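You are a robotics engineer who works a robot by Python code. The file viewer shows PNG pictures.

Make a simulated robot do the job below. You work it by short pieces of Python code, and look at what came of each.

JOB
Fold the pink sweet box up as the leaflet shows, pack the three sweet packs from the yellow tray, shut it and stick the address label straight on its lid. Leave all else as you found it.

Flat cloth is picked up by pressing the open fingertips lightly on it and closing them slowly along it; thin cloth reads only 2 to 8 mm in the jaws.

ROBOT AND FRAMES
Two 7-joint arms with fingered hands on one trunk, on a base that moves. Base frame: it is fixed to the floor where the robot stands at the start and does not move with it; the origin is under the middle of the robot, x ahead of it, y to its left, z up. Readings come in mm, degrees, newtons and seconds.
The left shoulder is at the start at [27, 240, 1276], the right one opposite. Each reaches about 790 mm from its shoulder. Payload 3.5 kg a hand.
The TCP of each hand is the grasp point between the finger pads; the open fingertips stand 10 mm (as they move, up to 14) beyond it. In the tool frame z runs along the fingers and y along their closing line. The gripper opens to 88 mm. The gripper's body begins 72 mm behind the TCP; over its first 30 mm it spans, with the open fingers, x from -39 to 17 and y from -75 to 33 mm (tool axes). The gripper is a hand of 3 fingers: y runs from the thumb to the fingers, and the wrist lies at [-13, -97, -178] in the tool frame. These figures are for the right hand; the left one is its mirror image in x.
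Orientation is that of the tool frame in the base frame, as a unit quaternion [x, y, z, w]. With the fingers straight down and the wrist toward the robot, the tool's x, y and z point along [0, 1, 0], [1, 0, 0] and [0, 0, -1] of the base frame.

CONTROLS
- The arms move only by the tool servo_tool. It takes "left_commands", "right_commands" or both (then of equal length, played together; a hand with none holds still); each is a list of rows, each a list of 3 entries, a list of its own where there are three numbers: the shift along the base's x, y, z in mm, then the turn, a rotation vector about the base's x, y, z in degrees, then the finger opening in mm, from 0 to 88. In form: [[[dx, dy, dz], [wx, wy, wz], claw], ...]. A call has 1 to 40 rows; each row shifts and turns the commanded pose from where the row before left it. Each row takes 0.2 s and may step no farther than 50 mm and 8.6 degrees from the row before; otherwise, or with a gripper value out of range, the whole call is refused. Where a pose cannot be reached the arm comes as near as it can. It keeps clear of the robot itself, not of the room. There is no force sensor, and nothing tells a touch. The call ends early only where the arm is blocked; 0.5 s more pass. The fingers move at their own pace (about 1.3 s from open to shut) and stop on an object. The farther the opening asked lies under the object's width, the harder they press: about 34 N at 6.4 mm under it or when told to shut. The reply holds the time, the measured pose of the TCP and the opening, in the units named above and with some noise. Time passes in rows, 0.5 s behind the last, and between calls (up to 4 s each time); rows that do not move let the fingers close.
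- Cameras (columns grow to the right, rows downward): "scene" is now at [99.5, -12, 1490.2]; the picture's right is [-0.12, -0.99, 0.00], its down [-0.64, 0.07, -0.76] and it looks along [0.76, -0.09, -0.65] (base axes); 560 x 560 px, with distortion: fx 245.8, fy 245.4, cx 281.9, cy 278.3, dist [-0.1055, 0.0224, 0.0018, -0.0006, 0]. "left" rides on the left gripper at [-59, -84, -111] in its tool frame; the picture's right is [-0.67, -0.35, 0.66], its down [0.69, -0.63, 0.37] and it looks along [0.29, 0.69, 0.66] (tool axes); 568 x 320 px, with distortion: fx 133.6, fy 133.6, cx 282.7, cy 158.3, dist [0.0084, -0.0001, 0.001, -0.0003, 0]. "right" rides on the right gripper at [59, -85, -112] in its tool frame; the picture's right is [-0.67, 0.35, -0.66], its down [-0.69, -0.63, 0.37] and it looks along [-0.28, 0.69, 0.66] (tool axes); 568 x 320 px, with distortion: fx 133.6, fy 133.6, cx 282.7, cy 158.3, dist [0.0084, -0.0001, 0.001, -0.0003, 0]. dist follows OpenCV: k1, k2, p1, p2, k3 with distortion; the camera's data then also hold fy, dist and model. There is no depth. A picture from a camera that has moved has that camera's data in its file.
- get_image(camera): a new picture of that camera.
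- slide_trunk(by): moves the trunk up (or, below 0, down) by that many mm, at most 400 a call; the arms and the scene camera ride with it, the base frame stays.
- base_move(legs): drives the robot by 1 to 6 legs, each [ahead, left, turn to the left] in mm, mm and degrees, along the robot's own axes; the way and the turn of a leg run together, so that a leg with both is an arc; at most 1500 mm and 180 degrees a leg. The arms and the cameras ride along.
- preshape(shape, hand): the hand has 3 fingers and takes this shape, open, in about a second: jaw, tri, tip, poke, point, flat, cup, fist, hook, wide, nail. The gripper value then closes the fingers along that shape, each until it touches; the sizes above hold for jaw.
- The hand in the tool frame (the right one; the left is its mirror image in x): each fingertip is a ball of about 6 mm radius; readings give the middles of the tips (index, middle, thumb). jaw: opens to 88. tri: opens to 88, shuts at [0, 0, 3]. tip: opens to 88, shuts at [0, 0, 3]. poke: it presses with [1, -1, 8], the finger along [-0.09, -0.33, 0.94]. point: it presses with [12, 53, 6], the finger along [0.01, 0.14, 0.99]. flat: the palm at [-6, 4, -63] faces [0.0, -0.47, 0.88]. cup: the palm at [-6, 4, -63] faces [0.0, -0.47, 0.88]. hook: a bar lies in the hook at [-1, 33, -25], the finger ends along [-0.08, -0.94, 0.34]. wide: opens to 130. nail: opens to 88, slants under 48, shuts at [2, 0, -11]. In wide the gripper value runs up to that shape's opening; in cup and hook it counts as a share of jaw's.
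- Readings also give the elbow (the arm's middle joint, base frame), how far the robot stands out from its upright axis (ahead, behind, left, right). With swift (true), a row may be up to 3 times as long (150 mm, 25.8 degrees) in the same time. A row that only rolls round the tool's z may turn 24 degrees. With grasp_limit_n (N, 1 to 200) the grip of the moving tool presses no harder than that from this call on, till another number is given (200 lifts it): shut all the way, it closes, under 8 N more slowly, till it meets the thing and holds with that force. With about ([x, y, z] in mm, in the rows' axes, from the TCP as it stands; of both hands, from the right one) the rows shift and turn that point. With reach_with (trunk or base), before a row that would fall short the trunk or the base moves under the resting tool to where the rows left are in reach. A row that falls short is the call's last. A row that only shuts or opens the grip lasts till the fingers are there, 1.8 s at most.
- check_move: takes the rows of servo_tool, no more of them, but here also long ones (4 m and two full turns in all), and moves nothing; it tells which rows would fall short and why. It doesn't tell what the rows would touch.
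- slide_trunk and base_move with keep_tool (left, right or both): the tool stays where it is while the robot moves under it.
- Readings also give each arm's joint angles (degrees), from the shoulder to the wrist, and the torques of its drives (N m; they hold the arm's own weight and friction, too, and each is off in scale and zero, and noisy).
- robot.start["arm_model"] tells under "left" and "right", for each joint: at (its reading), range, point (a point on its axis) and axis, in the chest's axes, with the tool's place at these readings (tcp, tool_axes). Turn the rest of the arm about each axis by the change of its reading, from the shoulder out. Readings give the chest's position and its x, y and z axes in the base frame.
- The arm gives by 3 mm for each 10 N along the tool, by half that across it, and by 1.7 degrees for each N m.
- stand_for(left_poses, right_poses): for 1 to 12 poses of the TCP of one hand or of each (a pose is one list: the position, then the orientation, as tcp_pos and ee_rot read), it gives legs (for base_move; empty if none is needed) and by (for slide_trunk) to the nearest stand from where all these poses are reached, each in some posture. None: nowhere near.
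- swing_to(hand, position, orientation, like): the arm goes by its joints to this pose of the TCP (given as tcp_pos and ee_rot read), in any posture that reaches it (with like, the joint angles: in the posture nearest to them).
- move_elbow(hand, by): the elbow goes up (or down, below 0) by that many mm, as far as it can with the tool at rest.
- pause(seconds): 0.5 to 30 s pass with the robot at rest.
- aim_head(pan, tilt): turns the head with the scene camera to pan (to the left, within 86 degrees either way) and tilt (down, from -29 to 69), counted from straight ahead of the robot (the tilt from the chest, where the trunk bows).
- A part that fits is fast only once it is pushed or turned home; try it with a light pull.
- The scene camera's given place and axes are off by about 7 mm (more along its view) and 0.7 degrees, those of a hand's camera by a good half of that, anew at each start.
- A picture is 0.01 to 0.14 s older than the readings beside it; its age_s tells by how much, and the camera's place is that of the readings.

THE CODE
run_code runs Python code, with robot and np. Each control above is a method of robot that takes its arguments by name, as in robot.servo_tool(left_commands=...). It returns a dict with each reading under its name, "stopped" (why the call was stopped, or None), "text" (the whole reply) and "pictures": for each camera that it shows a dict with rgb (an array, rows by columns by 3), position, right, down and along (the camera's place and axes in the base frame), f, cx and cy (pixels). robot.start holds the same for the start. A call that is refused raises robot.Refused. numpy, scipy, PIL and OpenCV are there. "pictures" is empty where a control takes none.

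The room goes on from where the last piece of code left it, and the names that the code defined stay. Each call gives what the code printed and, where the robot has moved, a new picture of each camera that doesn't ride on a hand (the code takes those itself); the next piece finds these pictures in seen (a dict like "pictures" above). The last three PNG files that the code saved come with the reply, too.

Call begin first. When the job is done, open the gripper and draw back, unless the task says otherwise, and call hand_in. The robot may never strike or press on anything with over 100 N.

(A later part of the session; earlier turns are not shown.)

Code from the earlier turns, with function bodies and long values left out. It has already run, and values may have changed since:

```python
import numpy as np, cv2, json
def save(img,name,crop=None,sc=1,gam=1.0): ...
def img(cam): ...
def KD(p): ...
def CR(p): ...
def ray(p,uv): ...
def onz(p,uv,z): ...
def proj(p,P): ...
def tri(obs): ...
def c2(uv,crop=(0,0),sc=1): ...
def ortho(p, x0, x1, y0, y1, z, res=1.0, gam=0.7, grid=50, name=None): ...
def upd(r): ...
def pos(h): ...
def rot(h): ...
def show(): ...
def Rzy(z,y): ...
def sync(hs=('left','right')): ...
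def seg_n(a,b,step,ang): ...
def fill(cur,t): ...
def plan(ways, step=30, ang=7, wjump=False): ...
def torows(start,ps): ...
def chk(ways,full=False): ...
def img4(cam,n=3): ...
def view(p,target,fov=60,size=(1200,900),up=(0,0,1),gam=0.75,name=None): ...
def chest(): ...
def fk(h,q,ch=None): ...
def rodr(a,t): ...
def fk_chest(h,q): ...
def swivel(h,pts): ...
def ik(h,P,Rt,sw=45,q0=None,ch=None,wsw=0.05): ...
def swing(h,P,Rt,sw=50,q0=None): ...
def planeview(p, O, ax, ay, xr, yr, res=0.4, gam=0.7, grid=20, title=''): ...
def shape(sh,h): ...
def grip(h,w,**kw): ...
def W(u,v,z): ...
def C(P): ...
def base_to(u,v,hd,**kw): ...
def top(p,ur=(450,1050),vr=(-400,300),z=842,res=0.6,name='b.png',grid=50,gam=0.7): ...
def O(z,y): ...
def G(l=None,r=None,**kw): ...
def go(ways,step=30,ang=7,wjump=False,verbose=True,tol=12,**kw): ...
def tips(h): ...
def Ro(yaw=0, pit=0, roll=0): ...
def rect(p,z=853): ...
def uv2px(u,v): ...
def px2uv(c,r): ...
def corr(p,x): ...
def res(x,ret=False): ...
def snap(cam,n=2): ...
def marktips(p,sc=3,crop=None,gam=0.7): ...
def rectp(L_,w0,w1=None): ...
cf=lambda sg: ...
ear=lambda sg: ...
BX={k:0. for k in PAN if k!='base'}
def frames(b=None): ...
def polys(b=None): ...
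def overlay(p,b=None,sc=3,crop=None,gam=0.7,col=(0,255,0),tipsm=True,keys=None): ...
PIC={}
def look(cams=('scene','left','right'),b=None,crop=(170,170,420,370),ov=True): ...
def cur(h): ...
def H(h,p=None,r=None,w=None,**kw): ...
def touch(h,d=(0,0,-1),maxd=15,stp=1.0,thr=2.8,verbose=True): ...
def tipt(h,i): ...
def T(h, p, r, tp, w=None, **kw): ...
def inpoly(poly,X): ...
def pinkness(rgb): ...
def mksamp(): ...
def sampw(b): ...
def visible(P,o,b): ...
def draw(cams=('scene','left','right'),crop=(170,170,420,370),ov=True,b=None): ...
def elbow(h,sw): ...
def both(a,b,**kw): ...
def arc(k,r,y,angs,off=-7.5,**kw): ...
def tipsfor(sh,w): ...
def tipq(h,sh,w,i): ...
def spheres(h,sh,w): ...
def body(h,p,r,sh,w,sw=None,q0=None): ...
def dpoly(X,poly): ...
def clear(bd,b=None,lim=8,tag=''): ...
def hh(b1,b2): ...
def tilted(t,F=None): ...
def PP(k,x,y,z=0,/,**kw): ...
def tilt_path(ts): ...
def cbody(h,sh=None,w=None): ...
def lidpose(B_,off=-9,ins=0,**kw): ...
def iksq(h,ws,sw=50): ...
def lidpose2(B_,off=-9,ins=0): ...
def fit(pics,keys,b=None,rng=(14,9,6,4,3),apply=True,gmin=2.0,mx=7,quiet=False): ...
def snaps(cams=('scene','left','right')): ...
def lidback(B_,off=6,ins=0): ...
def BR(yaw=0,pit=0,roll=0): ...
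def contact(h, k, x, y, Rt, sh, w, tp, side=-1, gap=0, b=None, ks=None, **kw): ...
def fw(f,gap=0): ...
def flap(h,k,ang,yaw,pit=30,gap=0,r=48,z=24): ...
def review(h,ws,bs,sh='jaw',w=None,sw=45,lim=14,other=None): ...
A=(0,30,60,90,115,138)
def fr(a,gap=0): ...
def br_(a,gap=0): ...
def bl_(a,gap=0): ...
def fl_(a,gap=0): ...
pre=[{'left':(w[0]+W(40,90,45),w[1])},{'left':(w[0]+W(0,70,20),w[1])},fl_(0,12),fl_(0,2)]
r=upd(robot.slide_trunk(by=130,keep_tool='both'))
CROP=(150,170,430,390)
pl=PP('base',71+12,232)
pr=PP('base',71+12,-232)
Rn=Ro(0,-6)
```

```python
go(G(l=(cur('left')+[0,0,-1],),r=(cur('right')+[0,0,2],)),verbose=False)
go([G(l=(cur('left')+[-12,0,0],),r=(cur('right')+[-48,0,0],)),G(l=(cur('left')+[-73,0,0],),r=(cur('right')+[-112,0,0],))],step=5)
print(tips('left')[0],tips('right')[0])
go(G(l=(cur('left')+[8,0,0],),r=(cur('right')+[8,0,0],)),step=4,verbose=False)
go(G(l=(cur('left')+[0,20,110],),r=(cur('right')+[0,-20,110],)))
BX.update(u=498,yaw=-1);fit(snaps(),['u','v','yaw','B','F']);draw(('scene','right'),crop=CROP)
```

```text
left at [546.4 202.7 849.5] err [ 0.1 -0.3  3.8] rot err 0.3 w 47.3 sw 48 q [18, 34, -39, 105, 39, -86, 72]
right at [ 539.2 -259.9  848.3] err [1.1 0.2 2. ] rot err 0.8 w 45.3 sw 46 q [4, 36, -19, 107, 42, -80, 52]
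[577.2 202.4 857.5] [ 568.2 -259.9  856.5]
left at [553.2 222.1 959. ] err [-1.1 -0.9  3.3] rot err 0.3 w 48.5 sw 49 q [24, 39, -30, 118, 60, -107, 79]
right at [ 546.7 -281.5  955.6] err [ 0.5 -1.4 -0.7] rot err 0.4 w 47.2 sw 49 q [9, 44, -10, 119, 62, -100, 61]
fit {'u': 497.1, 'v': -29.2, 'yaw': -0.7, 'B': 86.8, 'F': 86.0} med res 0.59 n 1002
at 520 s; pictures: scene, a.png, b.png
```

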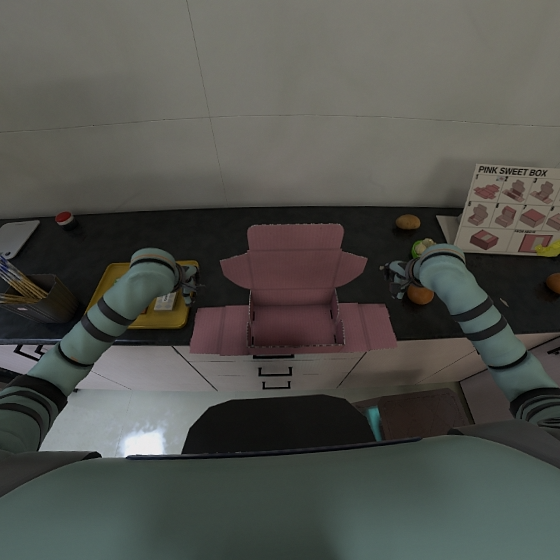

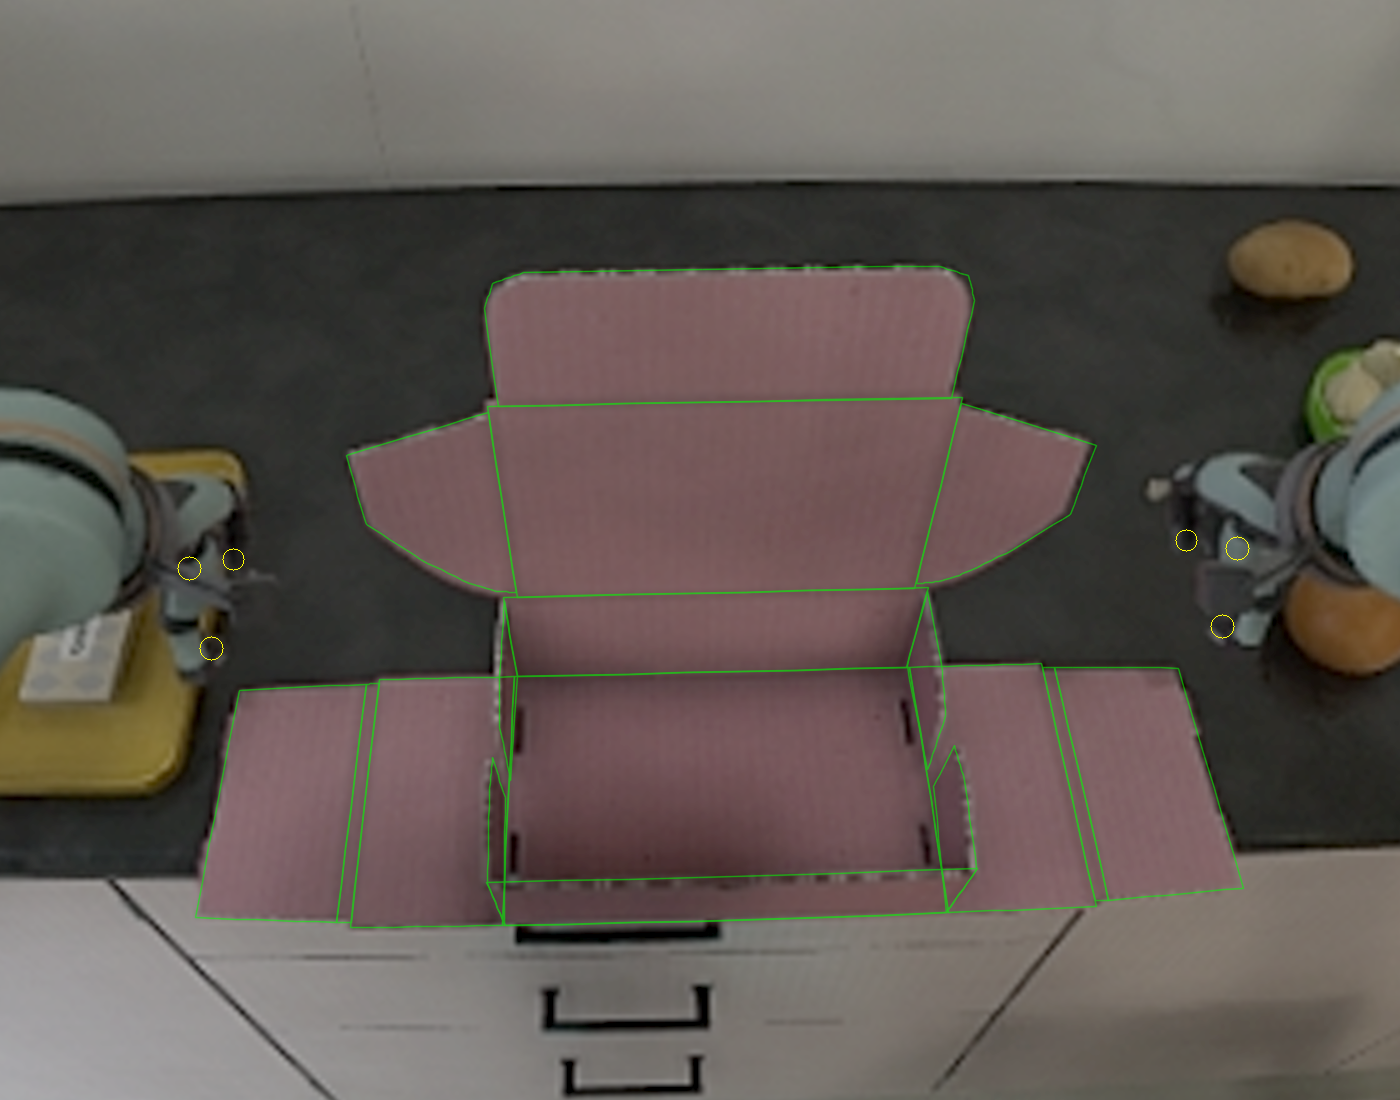

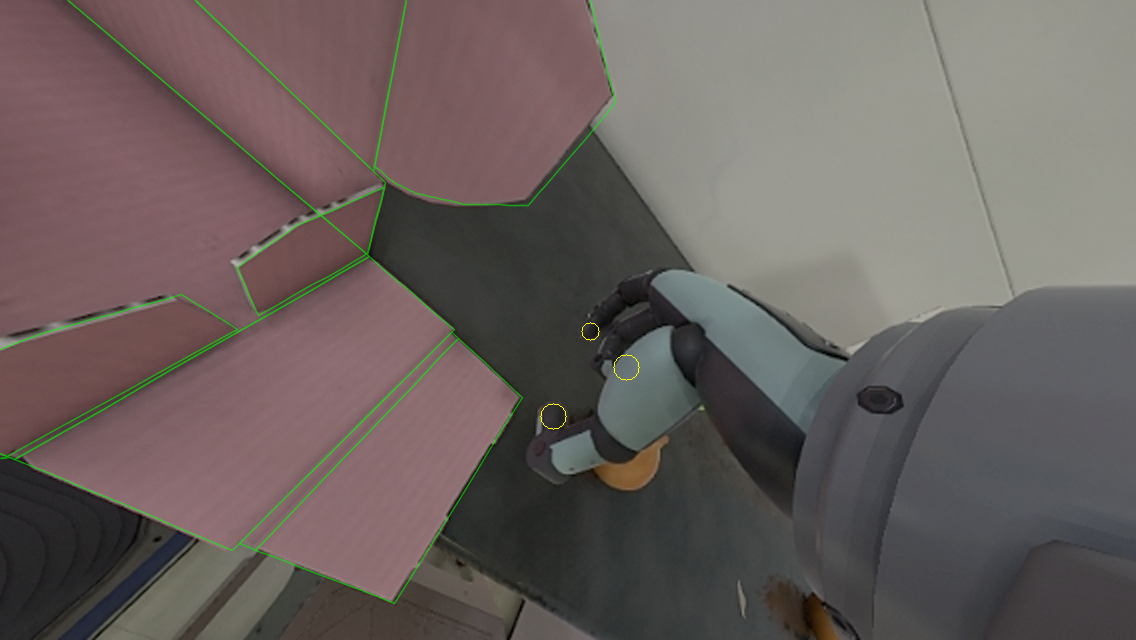

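```python
shape('jaw','right');grip('right',50);shape('jaw','left');grip('left',4)
ph=PP('base',8,-50,9.5);Rb=BR(72,0)
clear(body('right',W(*ph),Rb,'jaw',50,sw=50),None,25)
go([H('right',[500,-200,1000],Rb,50),H('right',ph+[0,0,125]),H('right',ph+[0,0,3])],step=25);touch('right',thr=6.5,maxd=14,stp=2)
tq=np.array([1,0,3.])
def nudB(B_,gap=0): return contact('left','EL',42,-85,BR(-100,55),'jaw',4,tq,gap=gap,B=B_,lid=0)
def nudF(F_,gap=0): return contact('left','F',55,-70,BR(-65,30),'jaw',4,tq,gap=gap,F=F_)
review('left',[nudB(84,15),nudB(89),nudF(86,15),nudF(90)],[{},{'B':89},{},{'F':90}],other=cbody('right'))
fit(snaps(),['u','v','yaw','B','F','lid'])
```

```text
midtip-base:1 idxtip-base:1 thumbtip-base:2 midtip-table:4 idxtip-table:4 thumbtip-table:5 thumb-base:19 mid-base:19
right at [503.3 -79.9 864.8] err [-1.1 -0.6 -1.2] rot err 0.3 w 49.8 sw 39 q [15, 28, -30, 104, 74, -80, -11]
right touch [(-0.3, 860.0, 8.3), (1.6, 859.9, 7.1), (3.5, 859.8, 5.6), (5.4, 859.7, 3.9), (7.5, 859.9, 1.2)] 
 tips [[509.2, -46.9, 859.9], [521.9, -52.5, 861.0], [493.6, -108.4, 861.7]] cmd [504.4 -79.3 856. ]
{} e0 q[51, 19, -13, 32, 161, -123, -58] idxtip-mid 199 tray580_285:105 | 
{'B': 89} e0 q[40, 23, -18, 53, 161, -112, -57] idxtip-mid 190 tray580_285:110 | idx-EL:0 idxtip-EL:2 thumbtip-EL:9 thumb-EL:9
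{} e0 q[0, 40, -49, 125, 52, -30, -14] mid-palm 121 tray500_285:171 | 
{'F': 90} e0 q[2, 39, -47, 123, 57, -32, -17] mid-palm 105 tray500_285:160 | mid-F:0 midtip-F:1
fit {'u': 498.2, 'v': -27.7, 'yaw': -0.9, 'B': 86.9, 'F': 85.3, 'lid': -0.3} med res 0.68 n 987
at 534 s; pictures: scene
```

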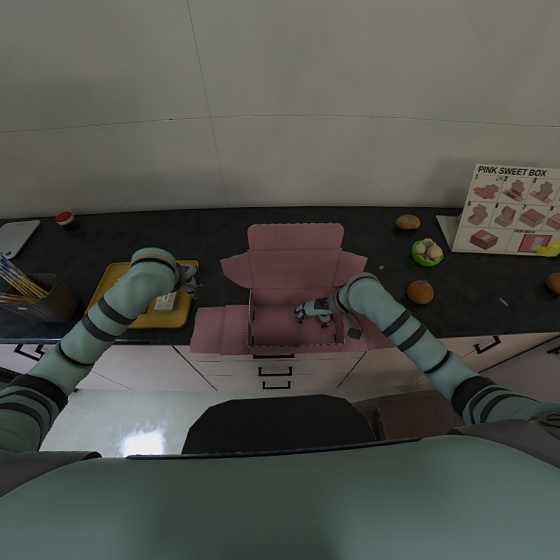

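```python
def nudB(B_,gap=0): return contact('left','EL',45,-85,BR(-92,28),'jaw',4,tq,gap=gap,B=B_,lid=0)
w=nudB(86,14)['left']
go([{'left':(w[0]+W(0,70,0),w[1])},nudB(86,14)],step=20);go([nudB(86,3),nudB(90)],step=4);go([nudB(86,14),{'left':(w[0]+W(0,70,0),w[1])}],step=15)
w=nudF(86,15)['left']
go([H('left',[450,190,960],BR(-65,30)),{'left':(w[0]+W(-10,60,10),w[1])},nudF(86,15)],step=20);go([nudF(86,3),nudF(91.5)],step=3);go([nudF(86,15),{'left':(w[0]+W(-10,100,30),w[1])}],step=15)
fit(snaps(),['u','v','yaw','B','F','lid','FL','BL']);draw(('scene','left','right'),crop=CROP)
```

```text
left at [ 619.2  125.3 1017.3] err [-2.2  0.5  1.5] rot err 0.3 w 3.0 sw 46 q [43, 31, -25, 71, 133, -93, -46]
left at [ 592.2  124.4 1021.2] err [-1.4 -0.9  2.6] rot err 0.3 w 3.0 sw 47 q [38, 34, -24, 81, 132, -90, -43]
left at [ 619.1  194.2 1017.6] err [-2.3 -0.6  1.8] rot err 0.3 w 3.0 sw 49 q [42, 37, -22, 67, 142, -101, -49]
left at [376.   45.2 909.8] err [-2.9  0.   1.6] rot err 0.2 w 3.0 sw 12 q [-17, 18, -27, 124, 72, -59, -38]
left at [402.   44.7 913.2] err [-0.6 -0.   1.6] rot err 0.2 w 2.6 sw 14 q [-13, 17, -26, 122, 74, -61, -36]
left at [367.8 146.3 940.1] err [-1.   1.2  1.9] rot err 0.2 w 3.1 sw 43 q [-22, 34, -14, 131, 94, -59, -43]
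fit {'u': 497.5, 'v': -26.7, 'yaw': -0.8, 'B': 89.1, 'F': 92.0, 'lid': 0.2, 'FL': 88.5, 'BL': 91.4} med res 0.57 n 1088
at 552 s; pictures: scene, a.png, b.png, c.png
```

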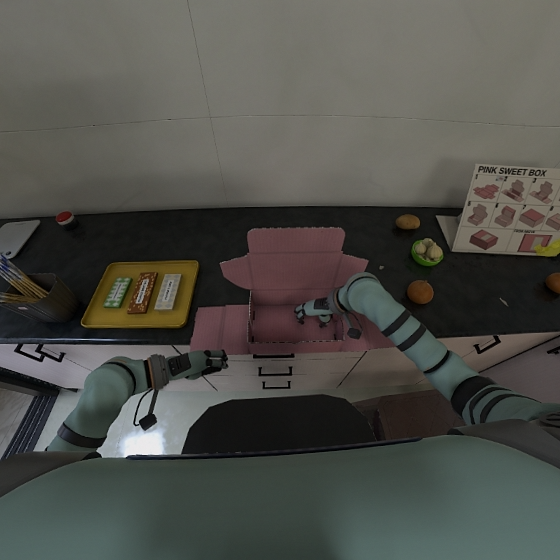

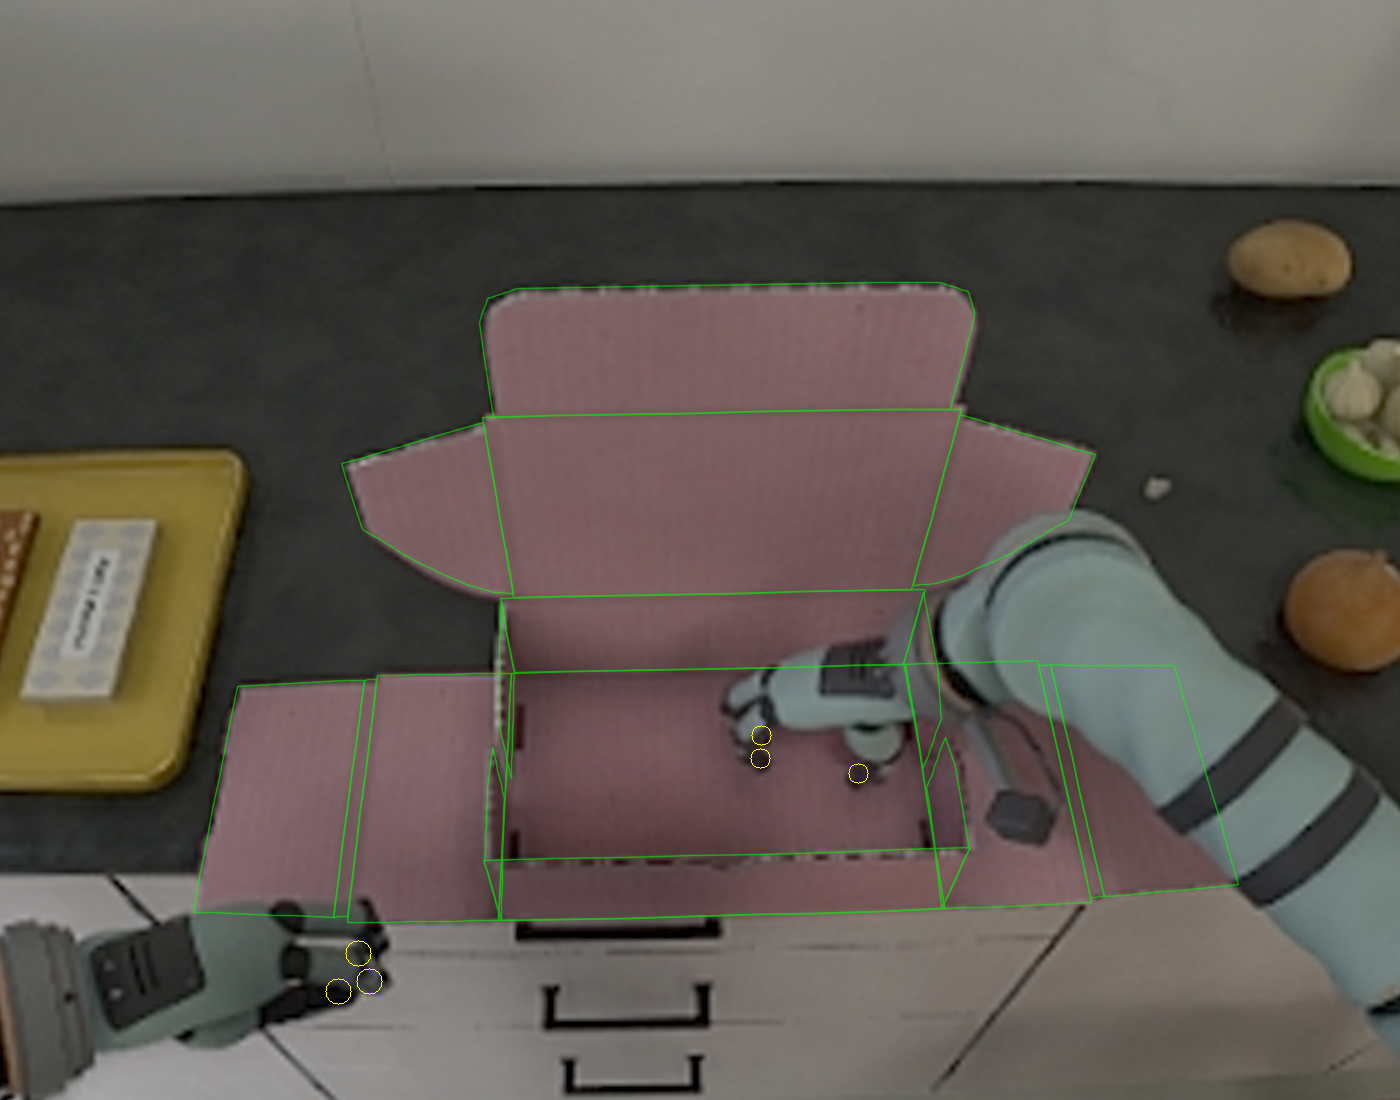

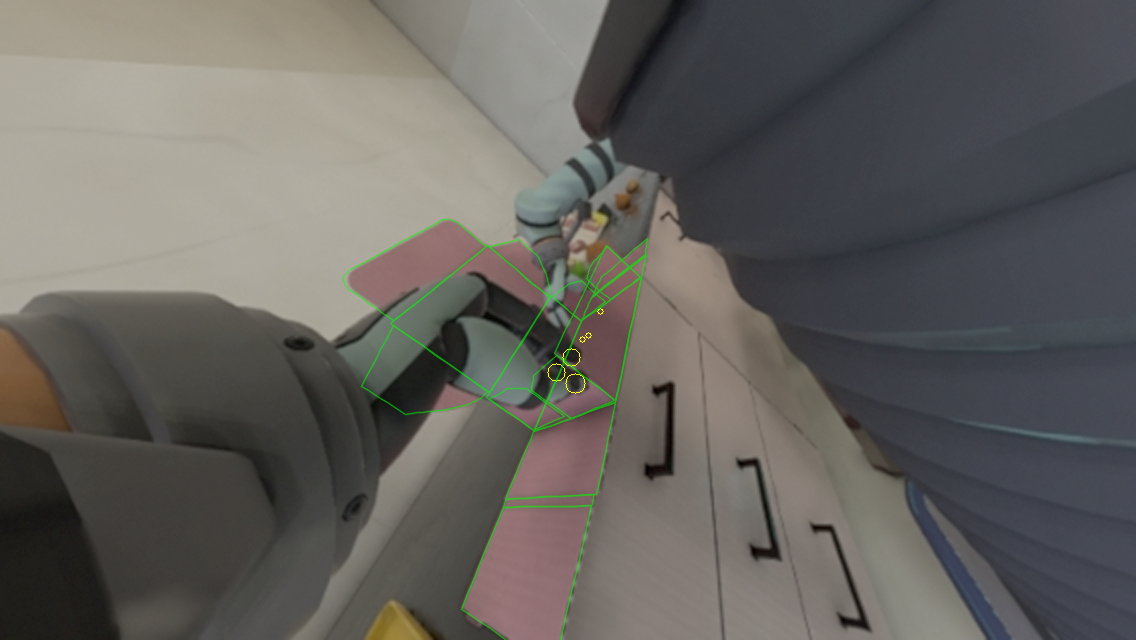

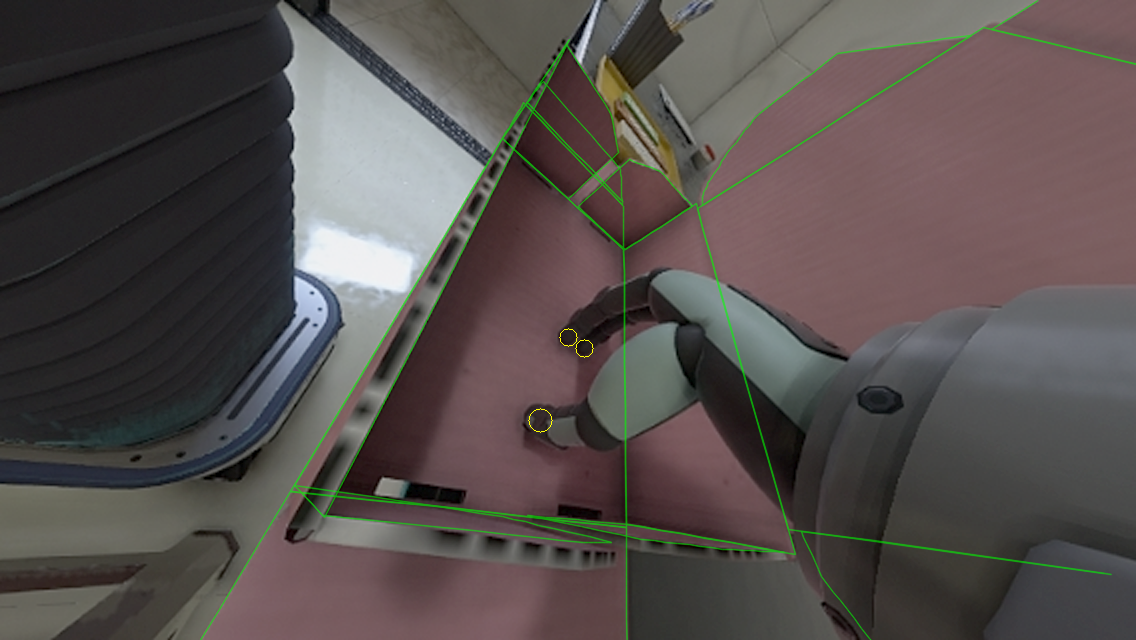

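```python
BX.update(F=90.5,B=89,lid=0)
go(H('left',[340,250,900],BR(-35,10)));shape('flat','left');tl=tipt('left',1);print(tl)
SG={'L':1,'R':-1}
def lift(h,k,a,off=-9,dep=14):
    sg=SG[k];return T(h,PP(k,112,sg*(71-dep),off,**{k:a}),BR(-25*sg,12),tl*[sg,1,1] if h=='right' else tl)
print(PP('L',112,57,0))
pre=[lift('left','L',0,-17,-22),lift('left','L',0,-17)]
review('left',pre+[lift('left','L',a) for a in(0,25,50,75)],[{},{}]+[{'L':a} for a in(0,25,50,75)],sh='flat',w=0,sw=35,other=cbody('right'))
r=chk(pre+[lift('left','L',a) for a in(0,25,50,75)])
```

```text
left at [338.  248.8 900.9] err [-2.  -1.2  0.9] rot err 0.1 w 3.1 sw 46 q [-38, 26, -2, 138, 63, -63, -16]
[  9.   85.4 -13.3]
[443.9 203.1 853.5]
{} e0 q[-40, 18, -12, 121, 47, -38, -26] idxtip-idx 251 tray500_285:63 | 
{} e0 q[-32, 23, -15, 119, 41, -39, -14] idxtip-idx 236 tray500_285:39 | mid-L2:-6 midtip-L2:1 idxtip-L2:2 idx-L2:7 idxtip-L1:11
{'L': 0} e0 q[-33, 23, -15, 120, 41, -40, -12] idxtip-idx 235 tray500_285:40 | midtip-L2:-6 idxtip-L2:-3 mid-L2:-2 idxtip-L1:7 idx-L2:9
{'L': 25} e0 q[-33, 26, -15, 131, 37, -49, -1] idxtip-idx 225 tray500_285:63 | idxtip-L2:-6 mid-L2:-5 midtip-L2:-4 idxtip-L1:9 idx-L2:10
{'L': 50} e0 q[-29, 33, -23, 140, 27, -56, 21] idxtip-idx 204 tray500_285:106 | mid-L2:-4 idxtip-L2:-4 midtip-L2:-1 idx-L2:9 idxtip-L1:13
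{'L': 75} e9 q[-42, -20, -11, 141, 41, -79, -28] idxtip-idx 173 tray500_285:152 | idxtip-L2:-2 midtip-L2:1 mid-L2:2 idx-L2:8
every row is in reach
left fingertips at the last pose, as now bent (base frame): [[439.0, 50.0, 965.0], [456.0, 61.0, 961.0], [391.0, 47.0, 976.0]]
at 555 s; pictures: scene
```

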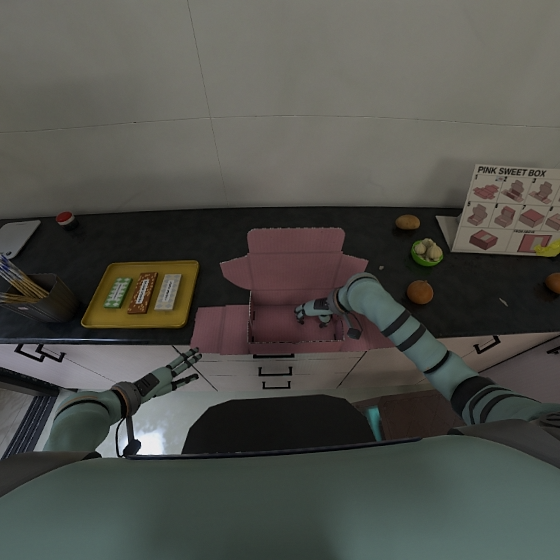

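```python
print(SG, tl)
show()
snaps();draw(crop=CROP)
```

```text
{'L': 1, 'R': -1} [  9.   85.4 -13.3]
left [371.4 196.1 900. ] y [0.7, -0.69, 0.17] z [0.13, -0.12, -0.98] w 0.2 flat q [-37.9, 26.3, -2.5, 138.3, 62.8, -62.7, -15.7] elb [16.7, 371.9, 1061.7]
right [ 488.  -153.5  862.5] y [0.46, 0.89, 0.0] z [0.01, 0.0, -1.0] w 44.3 jaw q [15.2, 28.0, -30.5, 103.4, 74.0, -79.7, -11.9] elb [198.7, -378.7, 1020.1]
t 554.7 base [123.7, -2.0, -7.3] chest [105.8, 1.4, 1279.3]
at 555 s; pictures: a.png, b.png, c.png
```

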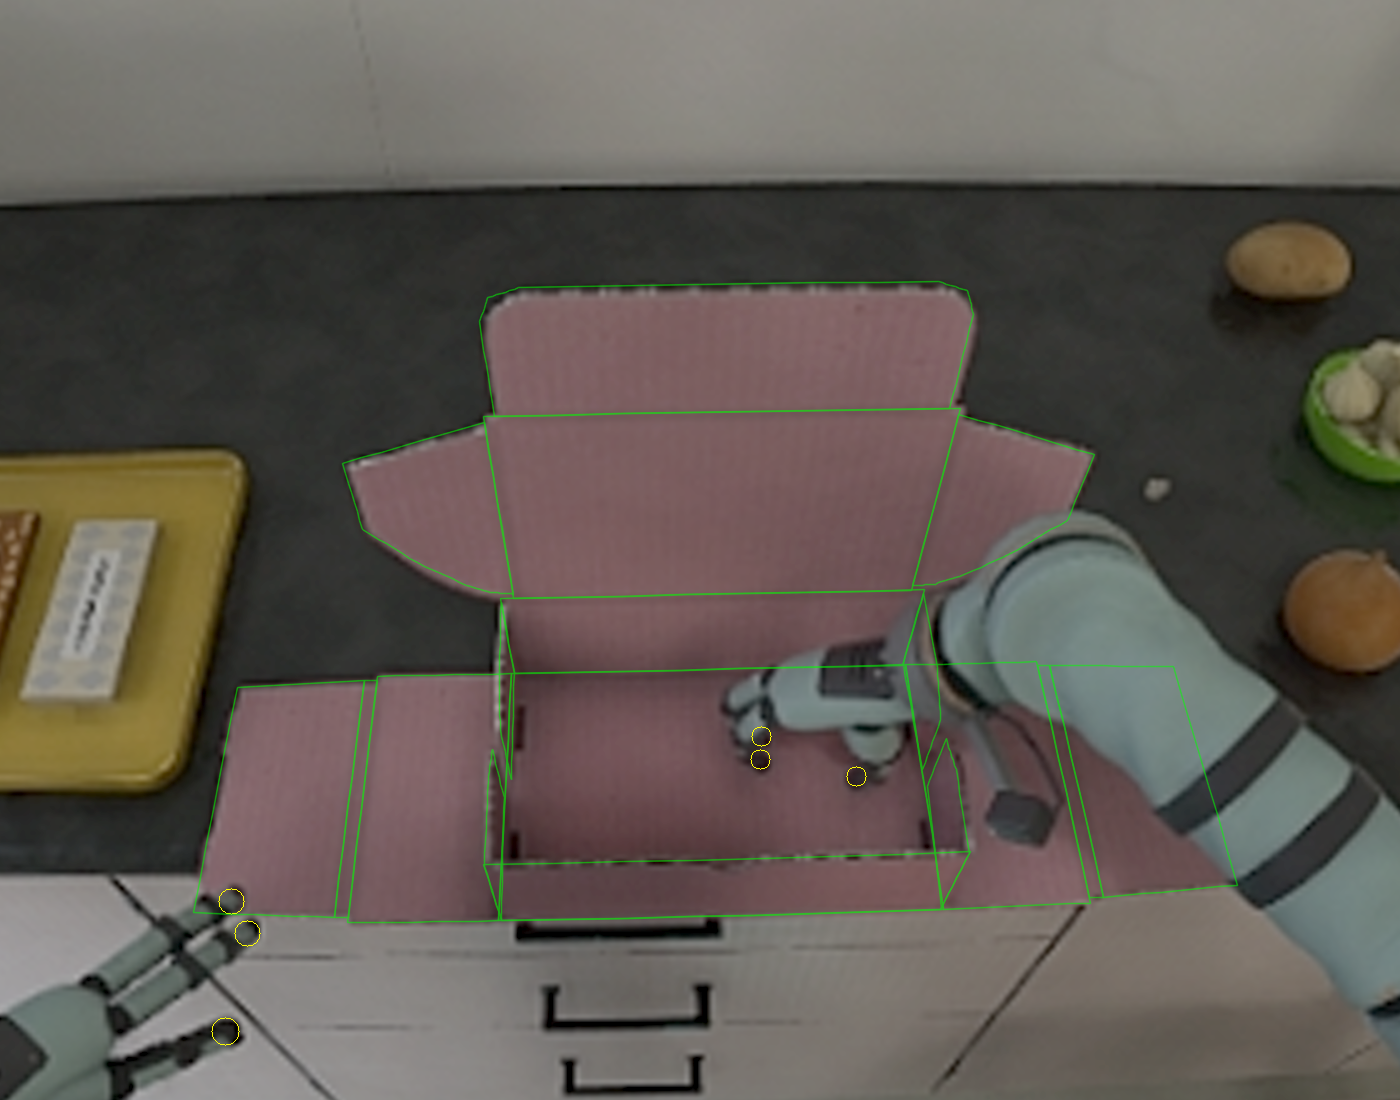

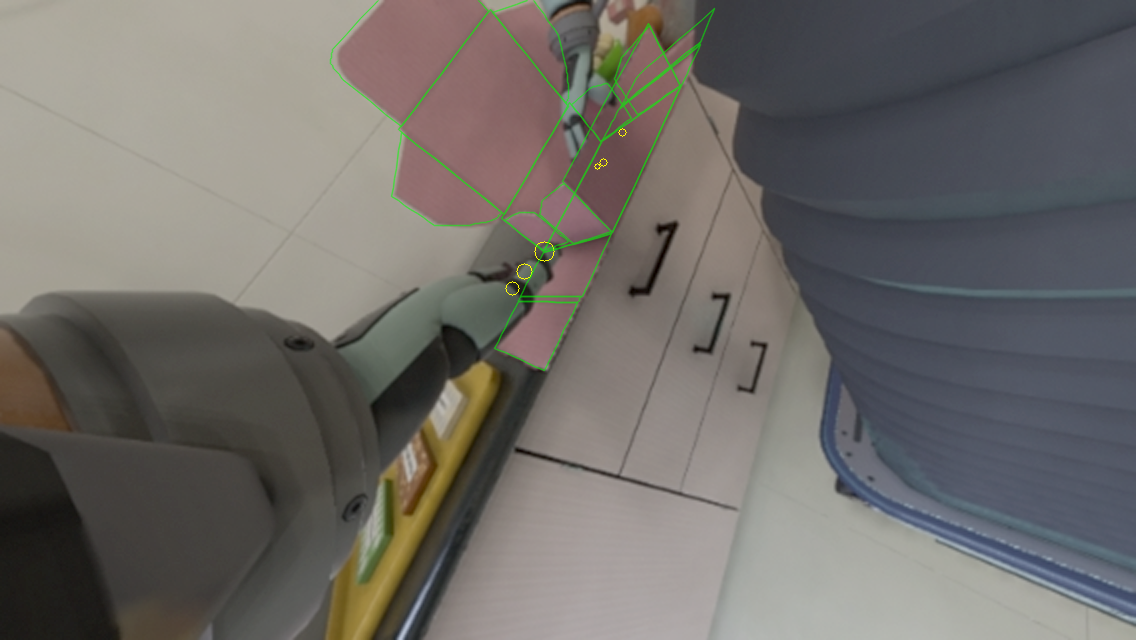

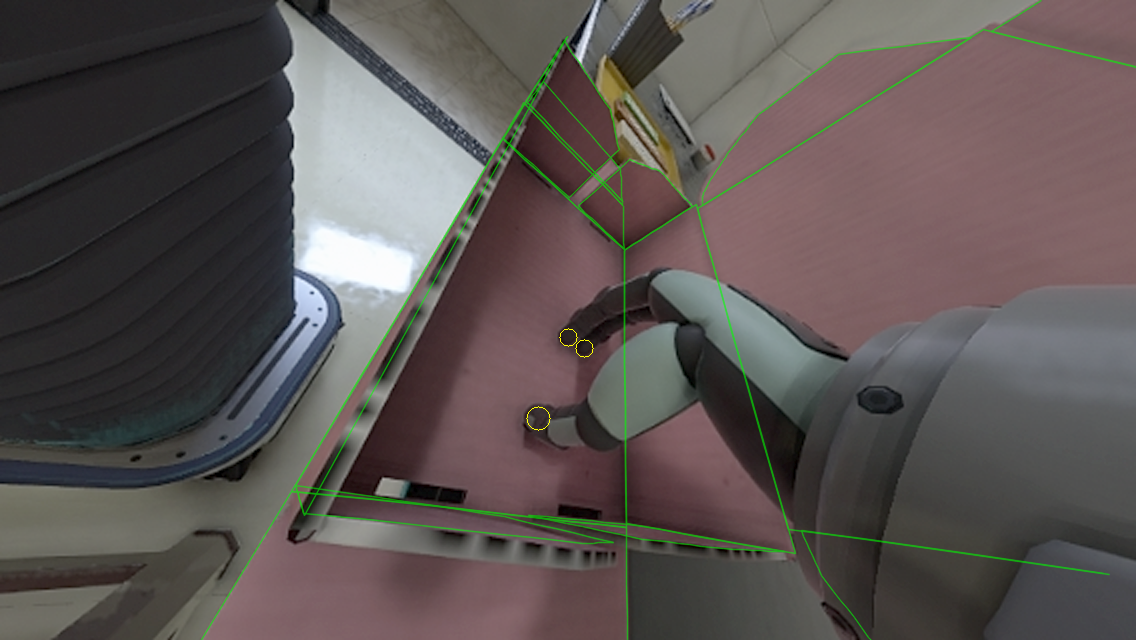

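```python
print(cur('left'),tips('left'))
pre=[lift('left','L',0,-24,-30),lift('left','L',0,-24,14)]
angs=[0,10,20,30,40,50,60,68]
ws=pre+[lift('left','L',a) for a in angs]
for w in ws: print(C(w['left'][0]))
review('left',ws,[{'L':0}]*2+[{'L':a} for a in angs],sh='flat',w=88,sw=35,other=cbody('right'))
chk(ws)
```

```text
[340. 250. 900.] [[392.7 196.8 932.7]
 [409.9 208.3 928. ]
 [345.2 196.3 944.9]]
[323.3 230.8 798.7]
[367.3 230.2 798.7]
[367.3 230.2 813.7]
[367.3 230.  833.3]
[367.2 226.5 852.6]
[367.1 219.7 870.9]
[367.  209.8 887.8]
[366.8 197.1 902.7]
[366.6 182.  915.2]
[366.4 168.5 923.2]
{'L': 0} e0 q[-41, 17, -11, 120, 49, -37, -31] idxtip-idx 256 tray500_285:69 | 
{'L': 0} e0 q[-32, 22, -15, 117, 41, -38, -15] idxtip-idx 237 tray500_285:39 | mid-L2:-0 idxtip-L2:6 idx-L2:7 midtip-L2:8 idxtip-L1:13
{'L': 0} e0 q[-33, 23, -15, 120, 41, -40, -12] idxtip-idx 235 tray500_285:40 | midtip-L2:-6 idxtip-L2:-3 mid-L2:-2 idxtip-L1:7 idx-L2:9
{'L': 10} e0 q[-33, 23, -14, 125, 40, -44, -9] idxtip-idx 233 tray500_285:46 | midtip-L2:-6 idxtip-L2:-5 mid-L2:-3 idxtip-L1:7 idx-L2:10
{'L': 20} e0 q[-33, 25, -14, 129, 39, -47, -4] idxtip-idx 228 tray500_285:56 | idxtip-L2:-6 midtip-L2:-5 mid-L2:-5 idxtip-L1:8 idx-L2:10
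{'L': 30} e0 q[-33, 27, -16, 133, 36, -50, 3] idxtip-idx 222 tray500_285:71 | idxtip-L2:-6 mid-L2:-5 midtip-L2:-4 idxtip-L1:9 idx-L2:10
{'L': 40} e0 q[-31, 30, -19, 136, 32, -53, 11] idxtip-idx 214 tray500_285:88 | mid-L2:-5 idxtip-L2:-5 midtip-L2:-3 idx-L2:9 idxtip-L1:11
{'L': 50} e0 q[-29, 33, -23, 140, 27, -56, 21] idxtip-idx 204 tray500_285:106 | mid-L2:-4 idxtip-L2:-4 midtip-L2:-1 idx-L2:9 idxtip-L1:13
{'L': 60} e2 q[-36, 3, -12, 141, 41, -71, -10] idxtip-idx 193 tray500_285:125 | idxtip-L2:-3 mid-L2:-2 midtip-L2:-0 idx-L2:8
{'L': 68} e6 q[-41, -20, -8, 141, 45, -81, -29] idxtip-idx 182 tray500_285:139 | idxtip-L2:-2 mid-L2:0 midtip-L2:1 idx-L2:8
every row is in reach
left fingertips at the last pose, as now bent (base frame): [[441.0, 62.0, 960.0], [458.0, 73.0, 955.0], [393.0, 60.0, 971.0]]
at 555 s; pictures: scene
```

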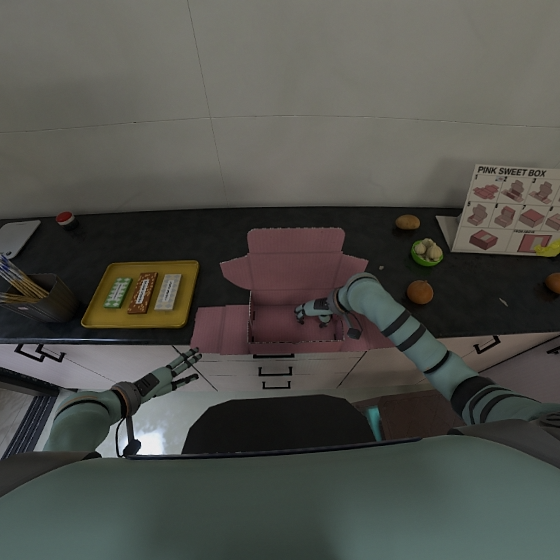

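```python
go(pre[0]);go(pre[1],step=15)
print(tips('left'))
go([lift('left','L',a) for a in (0,10,20,30)],step=10)
print(tips('left'))
snaps();b=fit([PIC['scene'],PIC['left']],['L'],b={**BX,'L':24},apply=False);draw(crop=CROP,b=b)
```

```text
left at [321.5 228.8 800.5] err [-1.8 -2.   1.8] rot err 0.3 w 80.7 sw 33 q [-42, 14, -10, 120, 52, -39, -35]
left at [366.6 228.5 800.8] err [-0.7 -1.7  2.1] rot err 0.3 w 80.7 sw 25 q [-34, 14, -9, 118, 49, -44, -27]
[[429.7 186.5 838.2]
 [443.9 200.7 834.6]
 [384.1 179.9 848.9]]
left at [364.4 219.  872. ] err [-2.7 -0.7  1.1] rot err 0.3 w 80.7 sw 20 q [-36, 13, -8, 133, 46, -58, -14]
[[425.5 177.8 906.3]
 [443.5 191.1 906.9]
 [384.1 171.6 920.3]]
fit {'L': 36.7} med res 0.87 n 722
at 559 s; pictures: scene, a.png, b.png, c.png
```

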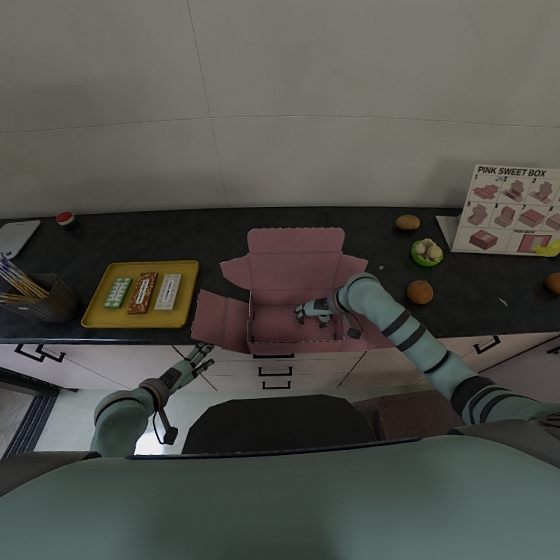

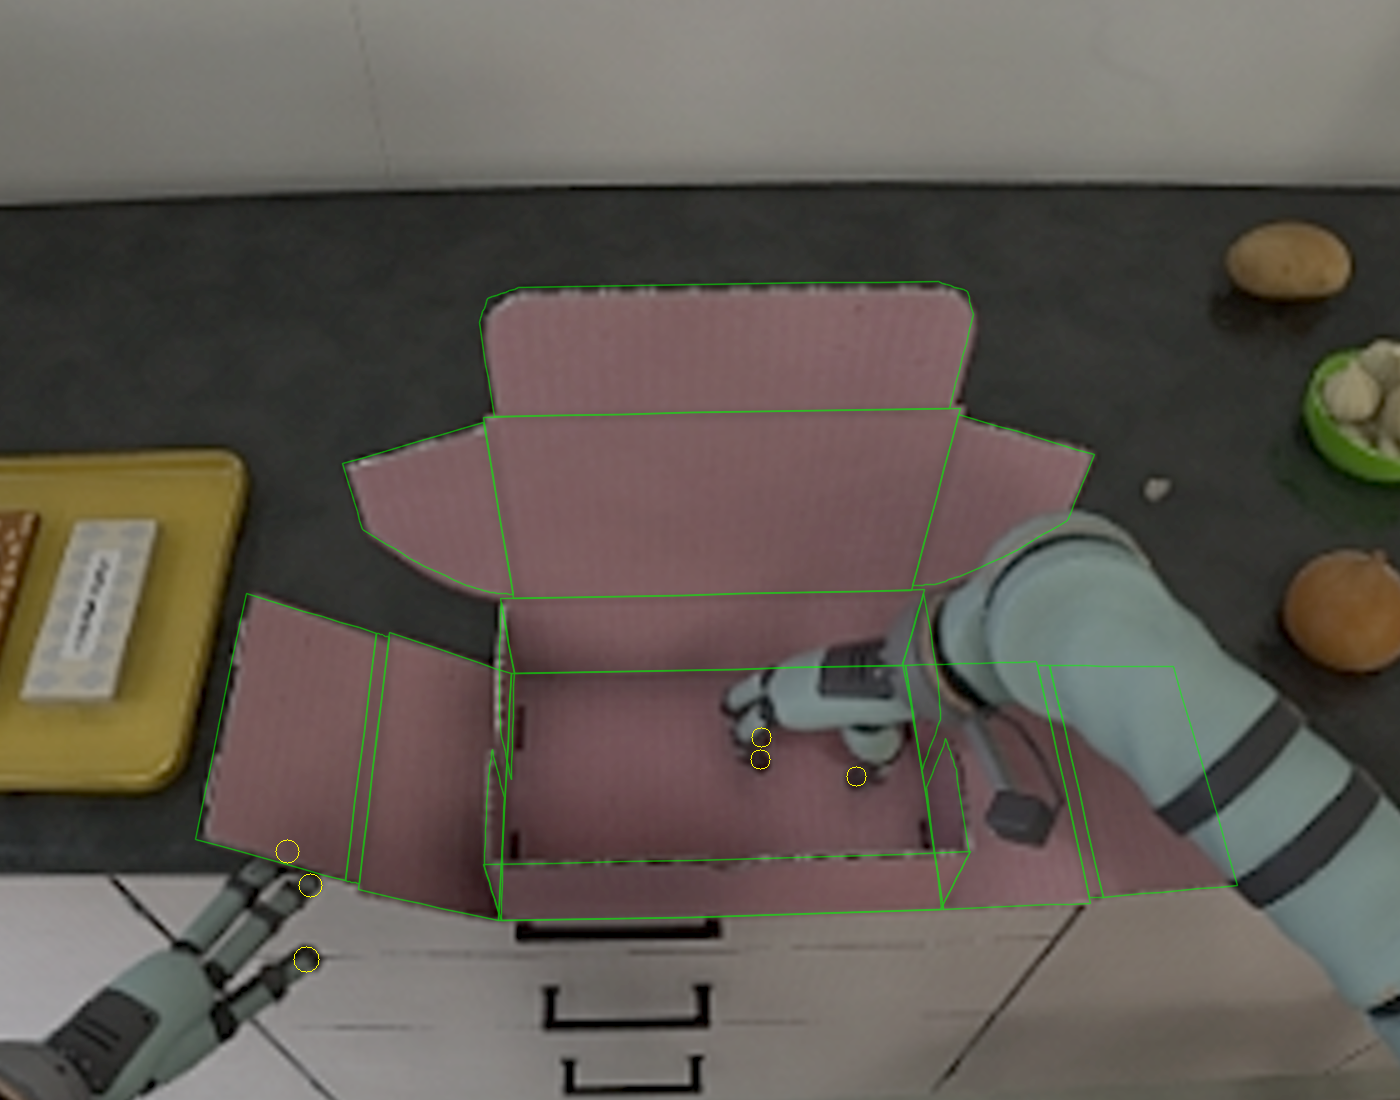

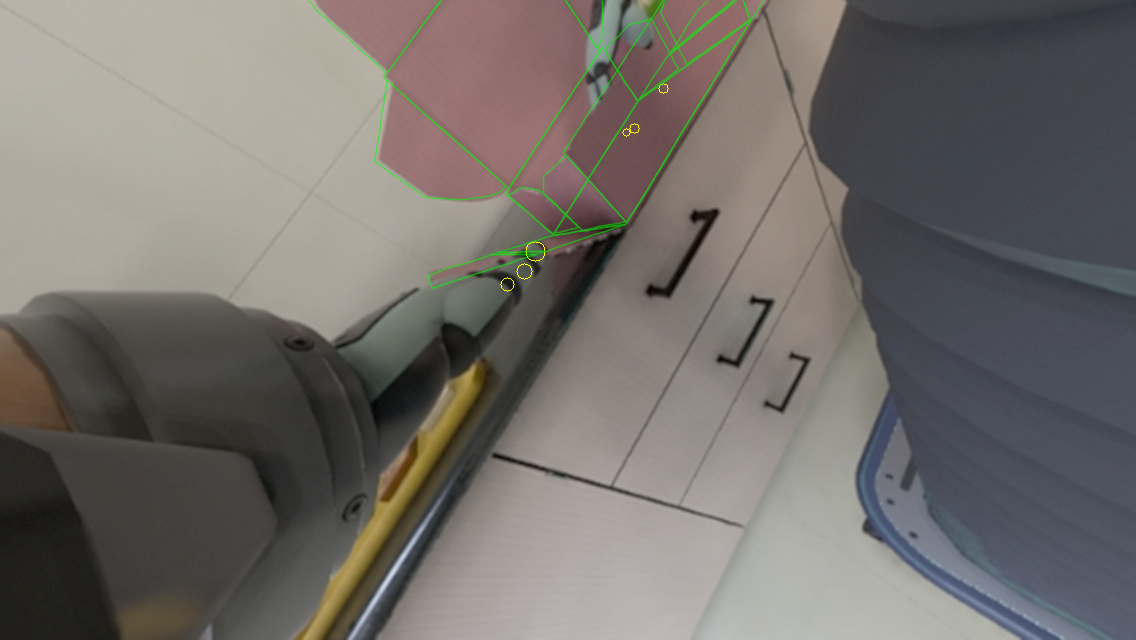

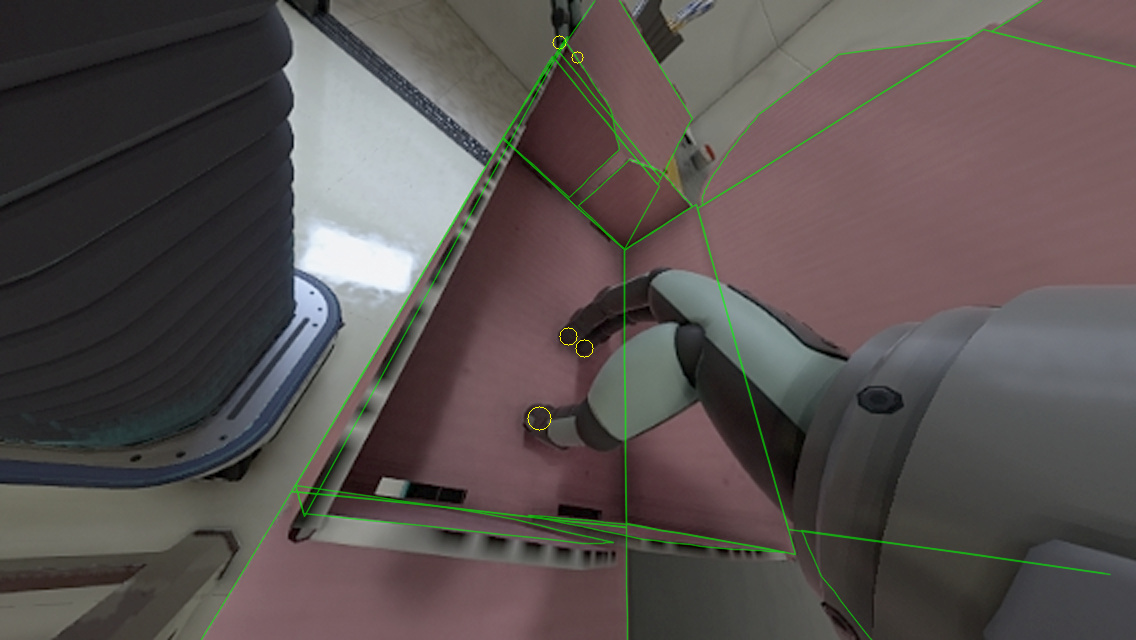

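```python
def lift2(h,k,a,x,dep,yaw,pit,off=-10):
    sg=SG[k];return T(h,PP(k,x,sg*(71-dep),off,**{k:a}),BR(-yaw*sg,pit),tl*[sg,1,1])
seq=[(38,110,20,28,12),(46,108,28,32,10),(55,105,36,36,8),(64,102,44,42,6),(73,100,50,48,4),(82,100,55,52,2)]
ws=[lift2('left','L',*s) for s in seq]
for w in ws: print(C(w['left'][0]))
review('left',ws,[{'L':s[0]+3} for s in seq],sh='flat',w=88,sw=35,other=cbody('right'))
chk(ws)
```

```text
[374.5 214.9 882.6]
[383.9 209.9 896.3]
[393.7 201.6 908.7]
[405.7 194.5 918.6]
[416.6 186.9 927. ]
[425.2 176.5 934.9]
{'L': 41} e0 q[-31, 27, -15, 134, 40, -54, 2] idxtip-idx 213 tray500_285:82 | idxtip-L2:-4 mid-L2:-1 idx-L2:1 midtip-L2:4 idxtip-L1:9
{'L': 49} e0 q[-26, 28, -15, 135, 46, -63, 4] idxtip-idx 203 tray500_285:94 | idx-L2:-7 idxtip-L2:-6 mid-L2:2 midtip-L2:5 idxtip-L1:10
{'L': 58} e0 q[-21, 30, -15, 136, 51, -71, 7] idxtip-idx 190 tray500_285:108 | idx-L2:-7 idxtip-L2:-5 mid-L2:5 midtip-L2:7 idxtip-L1:9
{'L': 67} e0 q[-14, 30, -15, 135, 59, -79, 7] idxtip-idx 177 tray500_285:122 | idx-L2:-2 idxtip-L2:-2 midtip-L2:7 mid-L2:8 idxtip-L1:9 midtip-L1:13
{'L': 76} e0 q[-8, 31, -16, 133, 66, -86, 7] idxtip-idx 165 tray500_285:136 | idxtip-L2:-0 idx-L2:3 midtip-L2:7 idxtip-L1:9 midtip-L1:11 mid-L2:12 thumbtip-L2:13
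{'L': 85} e0 q[-3, 31, -18, 132, 70, -92, 10] idxtip-idx 152 tray500_285:150 | idxtip-L2:1 idx-L2:7 midtip-L2:7 midtip-L1:11 idxtip-L1:11 thumbtip-L2:13
every row is in reach
left fingertips at the last pose, as now bent (base frame): [[474.0, 38.0, 958.0], [496.0, 38.0, 955.0], [438.0, 54.0, 977.0]]
at 559 s; pictures: scene
```

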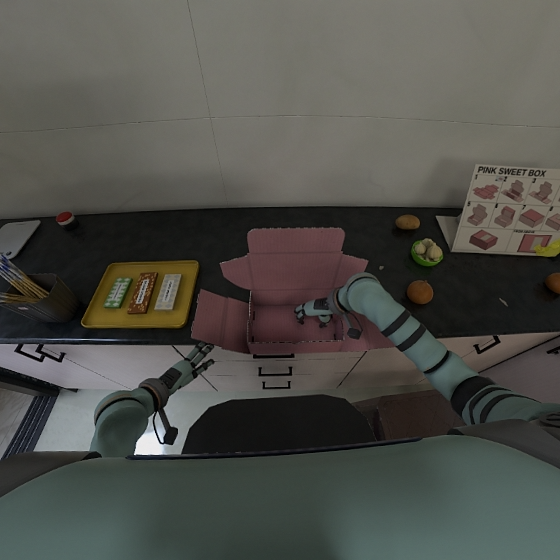

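```python
go(ws,step=10)
print(tips('left'))
snaps();b=fit([PIC['scene'],PIC['left'],PIC['right']],['L','L1','FL','BL'],b={**BX,'L':82},apply=False);draw(crop=CROP,b=b)
```

```text
left at [425.1 175.6 937.8] err [-0.  -0.9  2.9] rot err 0.1 w 0.0 sw 28 q [-4, 25, -14, 133, 71, -98, 8]
[[465.1 105.8 961.2]
 [486.  111.1 957.4]
 [426.  118.  978.3]]
fit {'L': 78.4, 'L1': 19.1, 'FL': 75.2, 'BL': 89.0} med res 0.86 n 1105
at 562 s; pictures: scene, a.png, b.png, c.png
```

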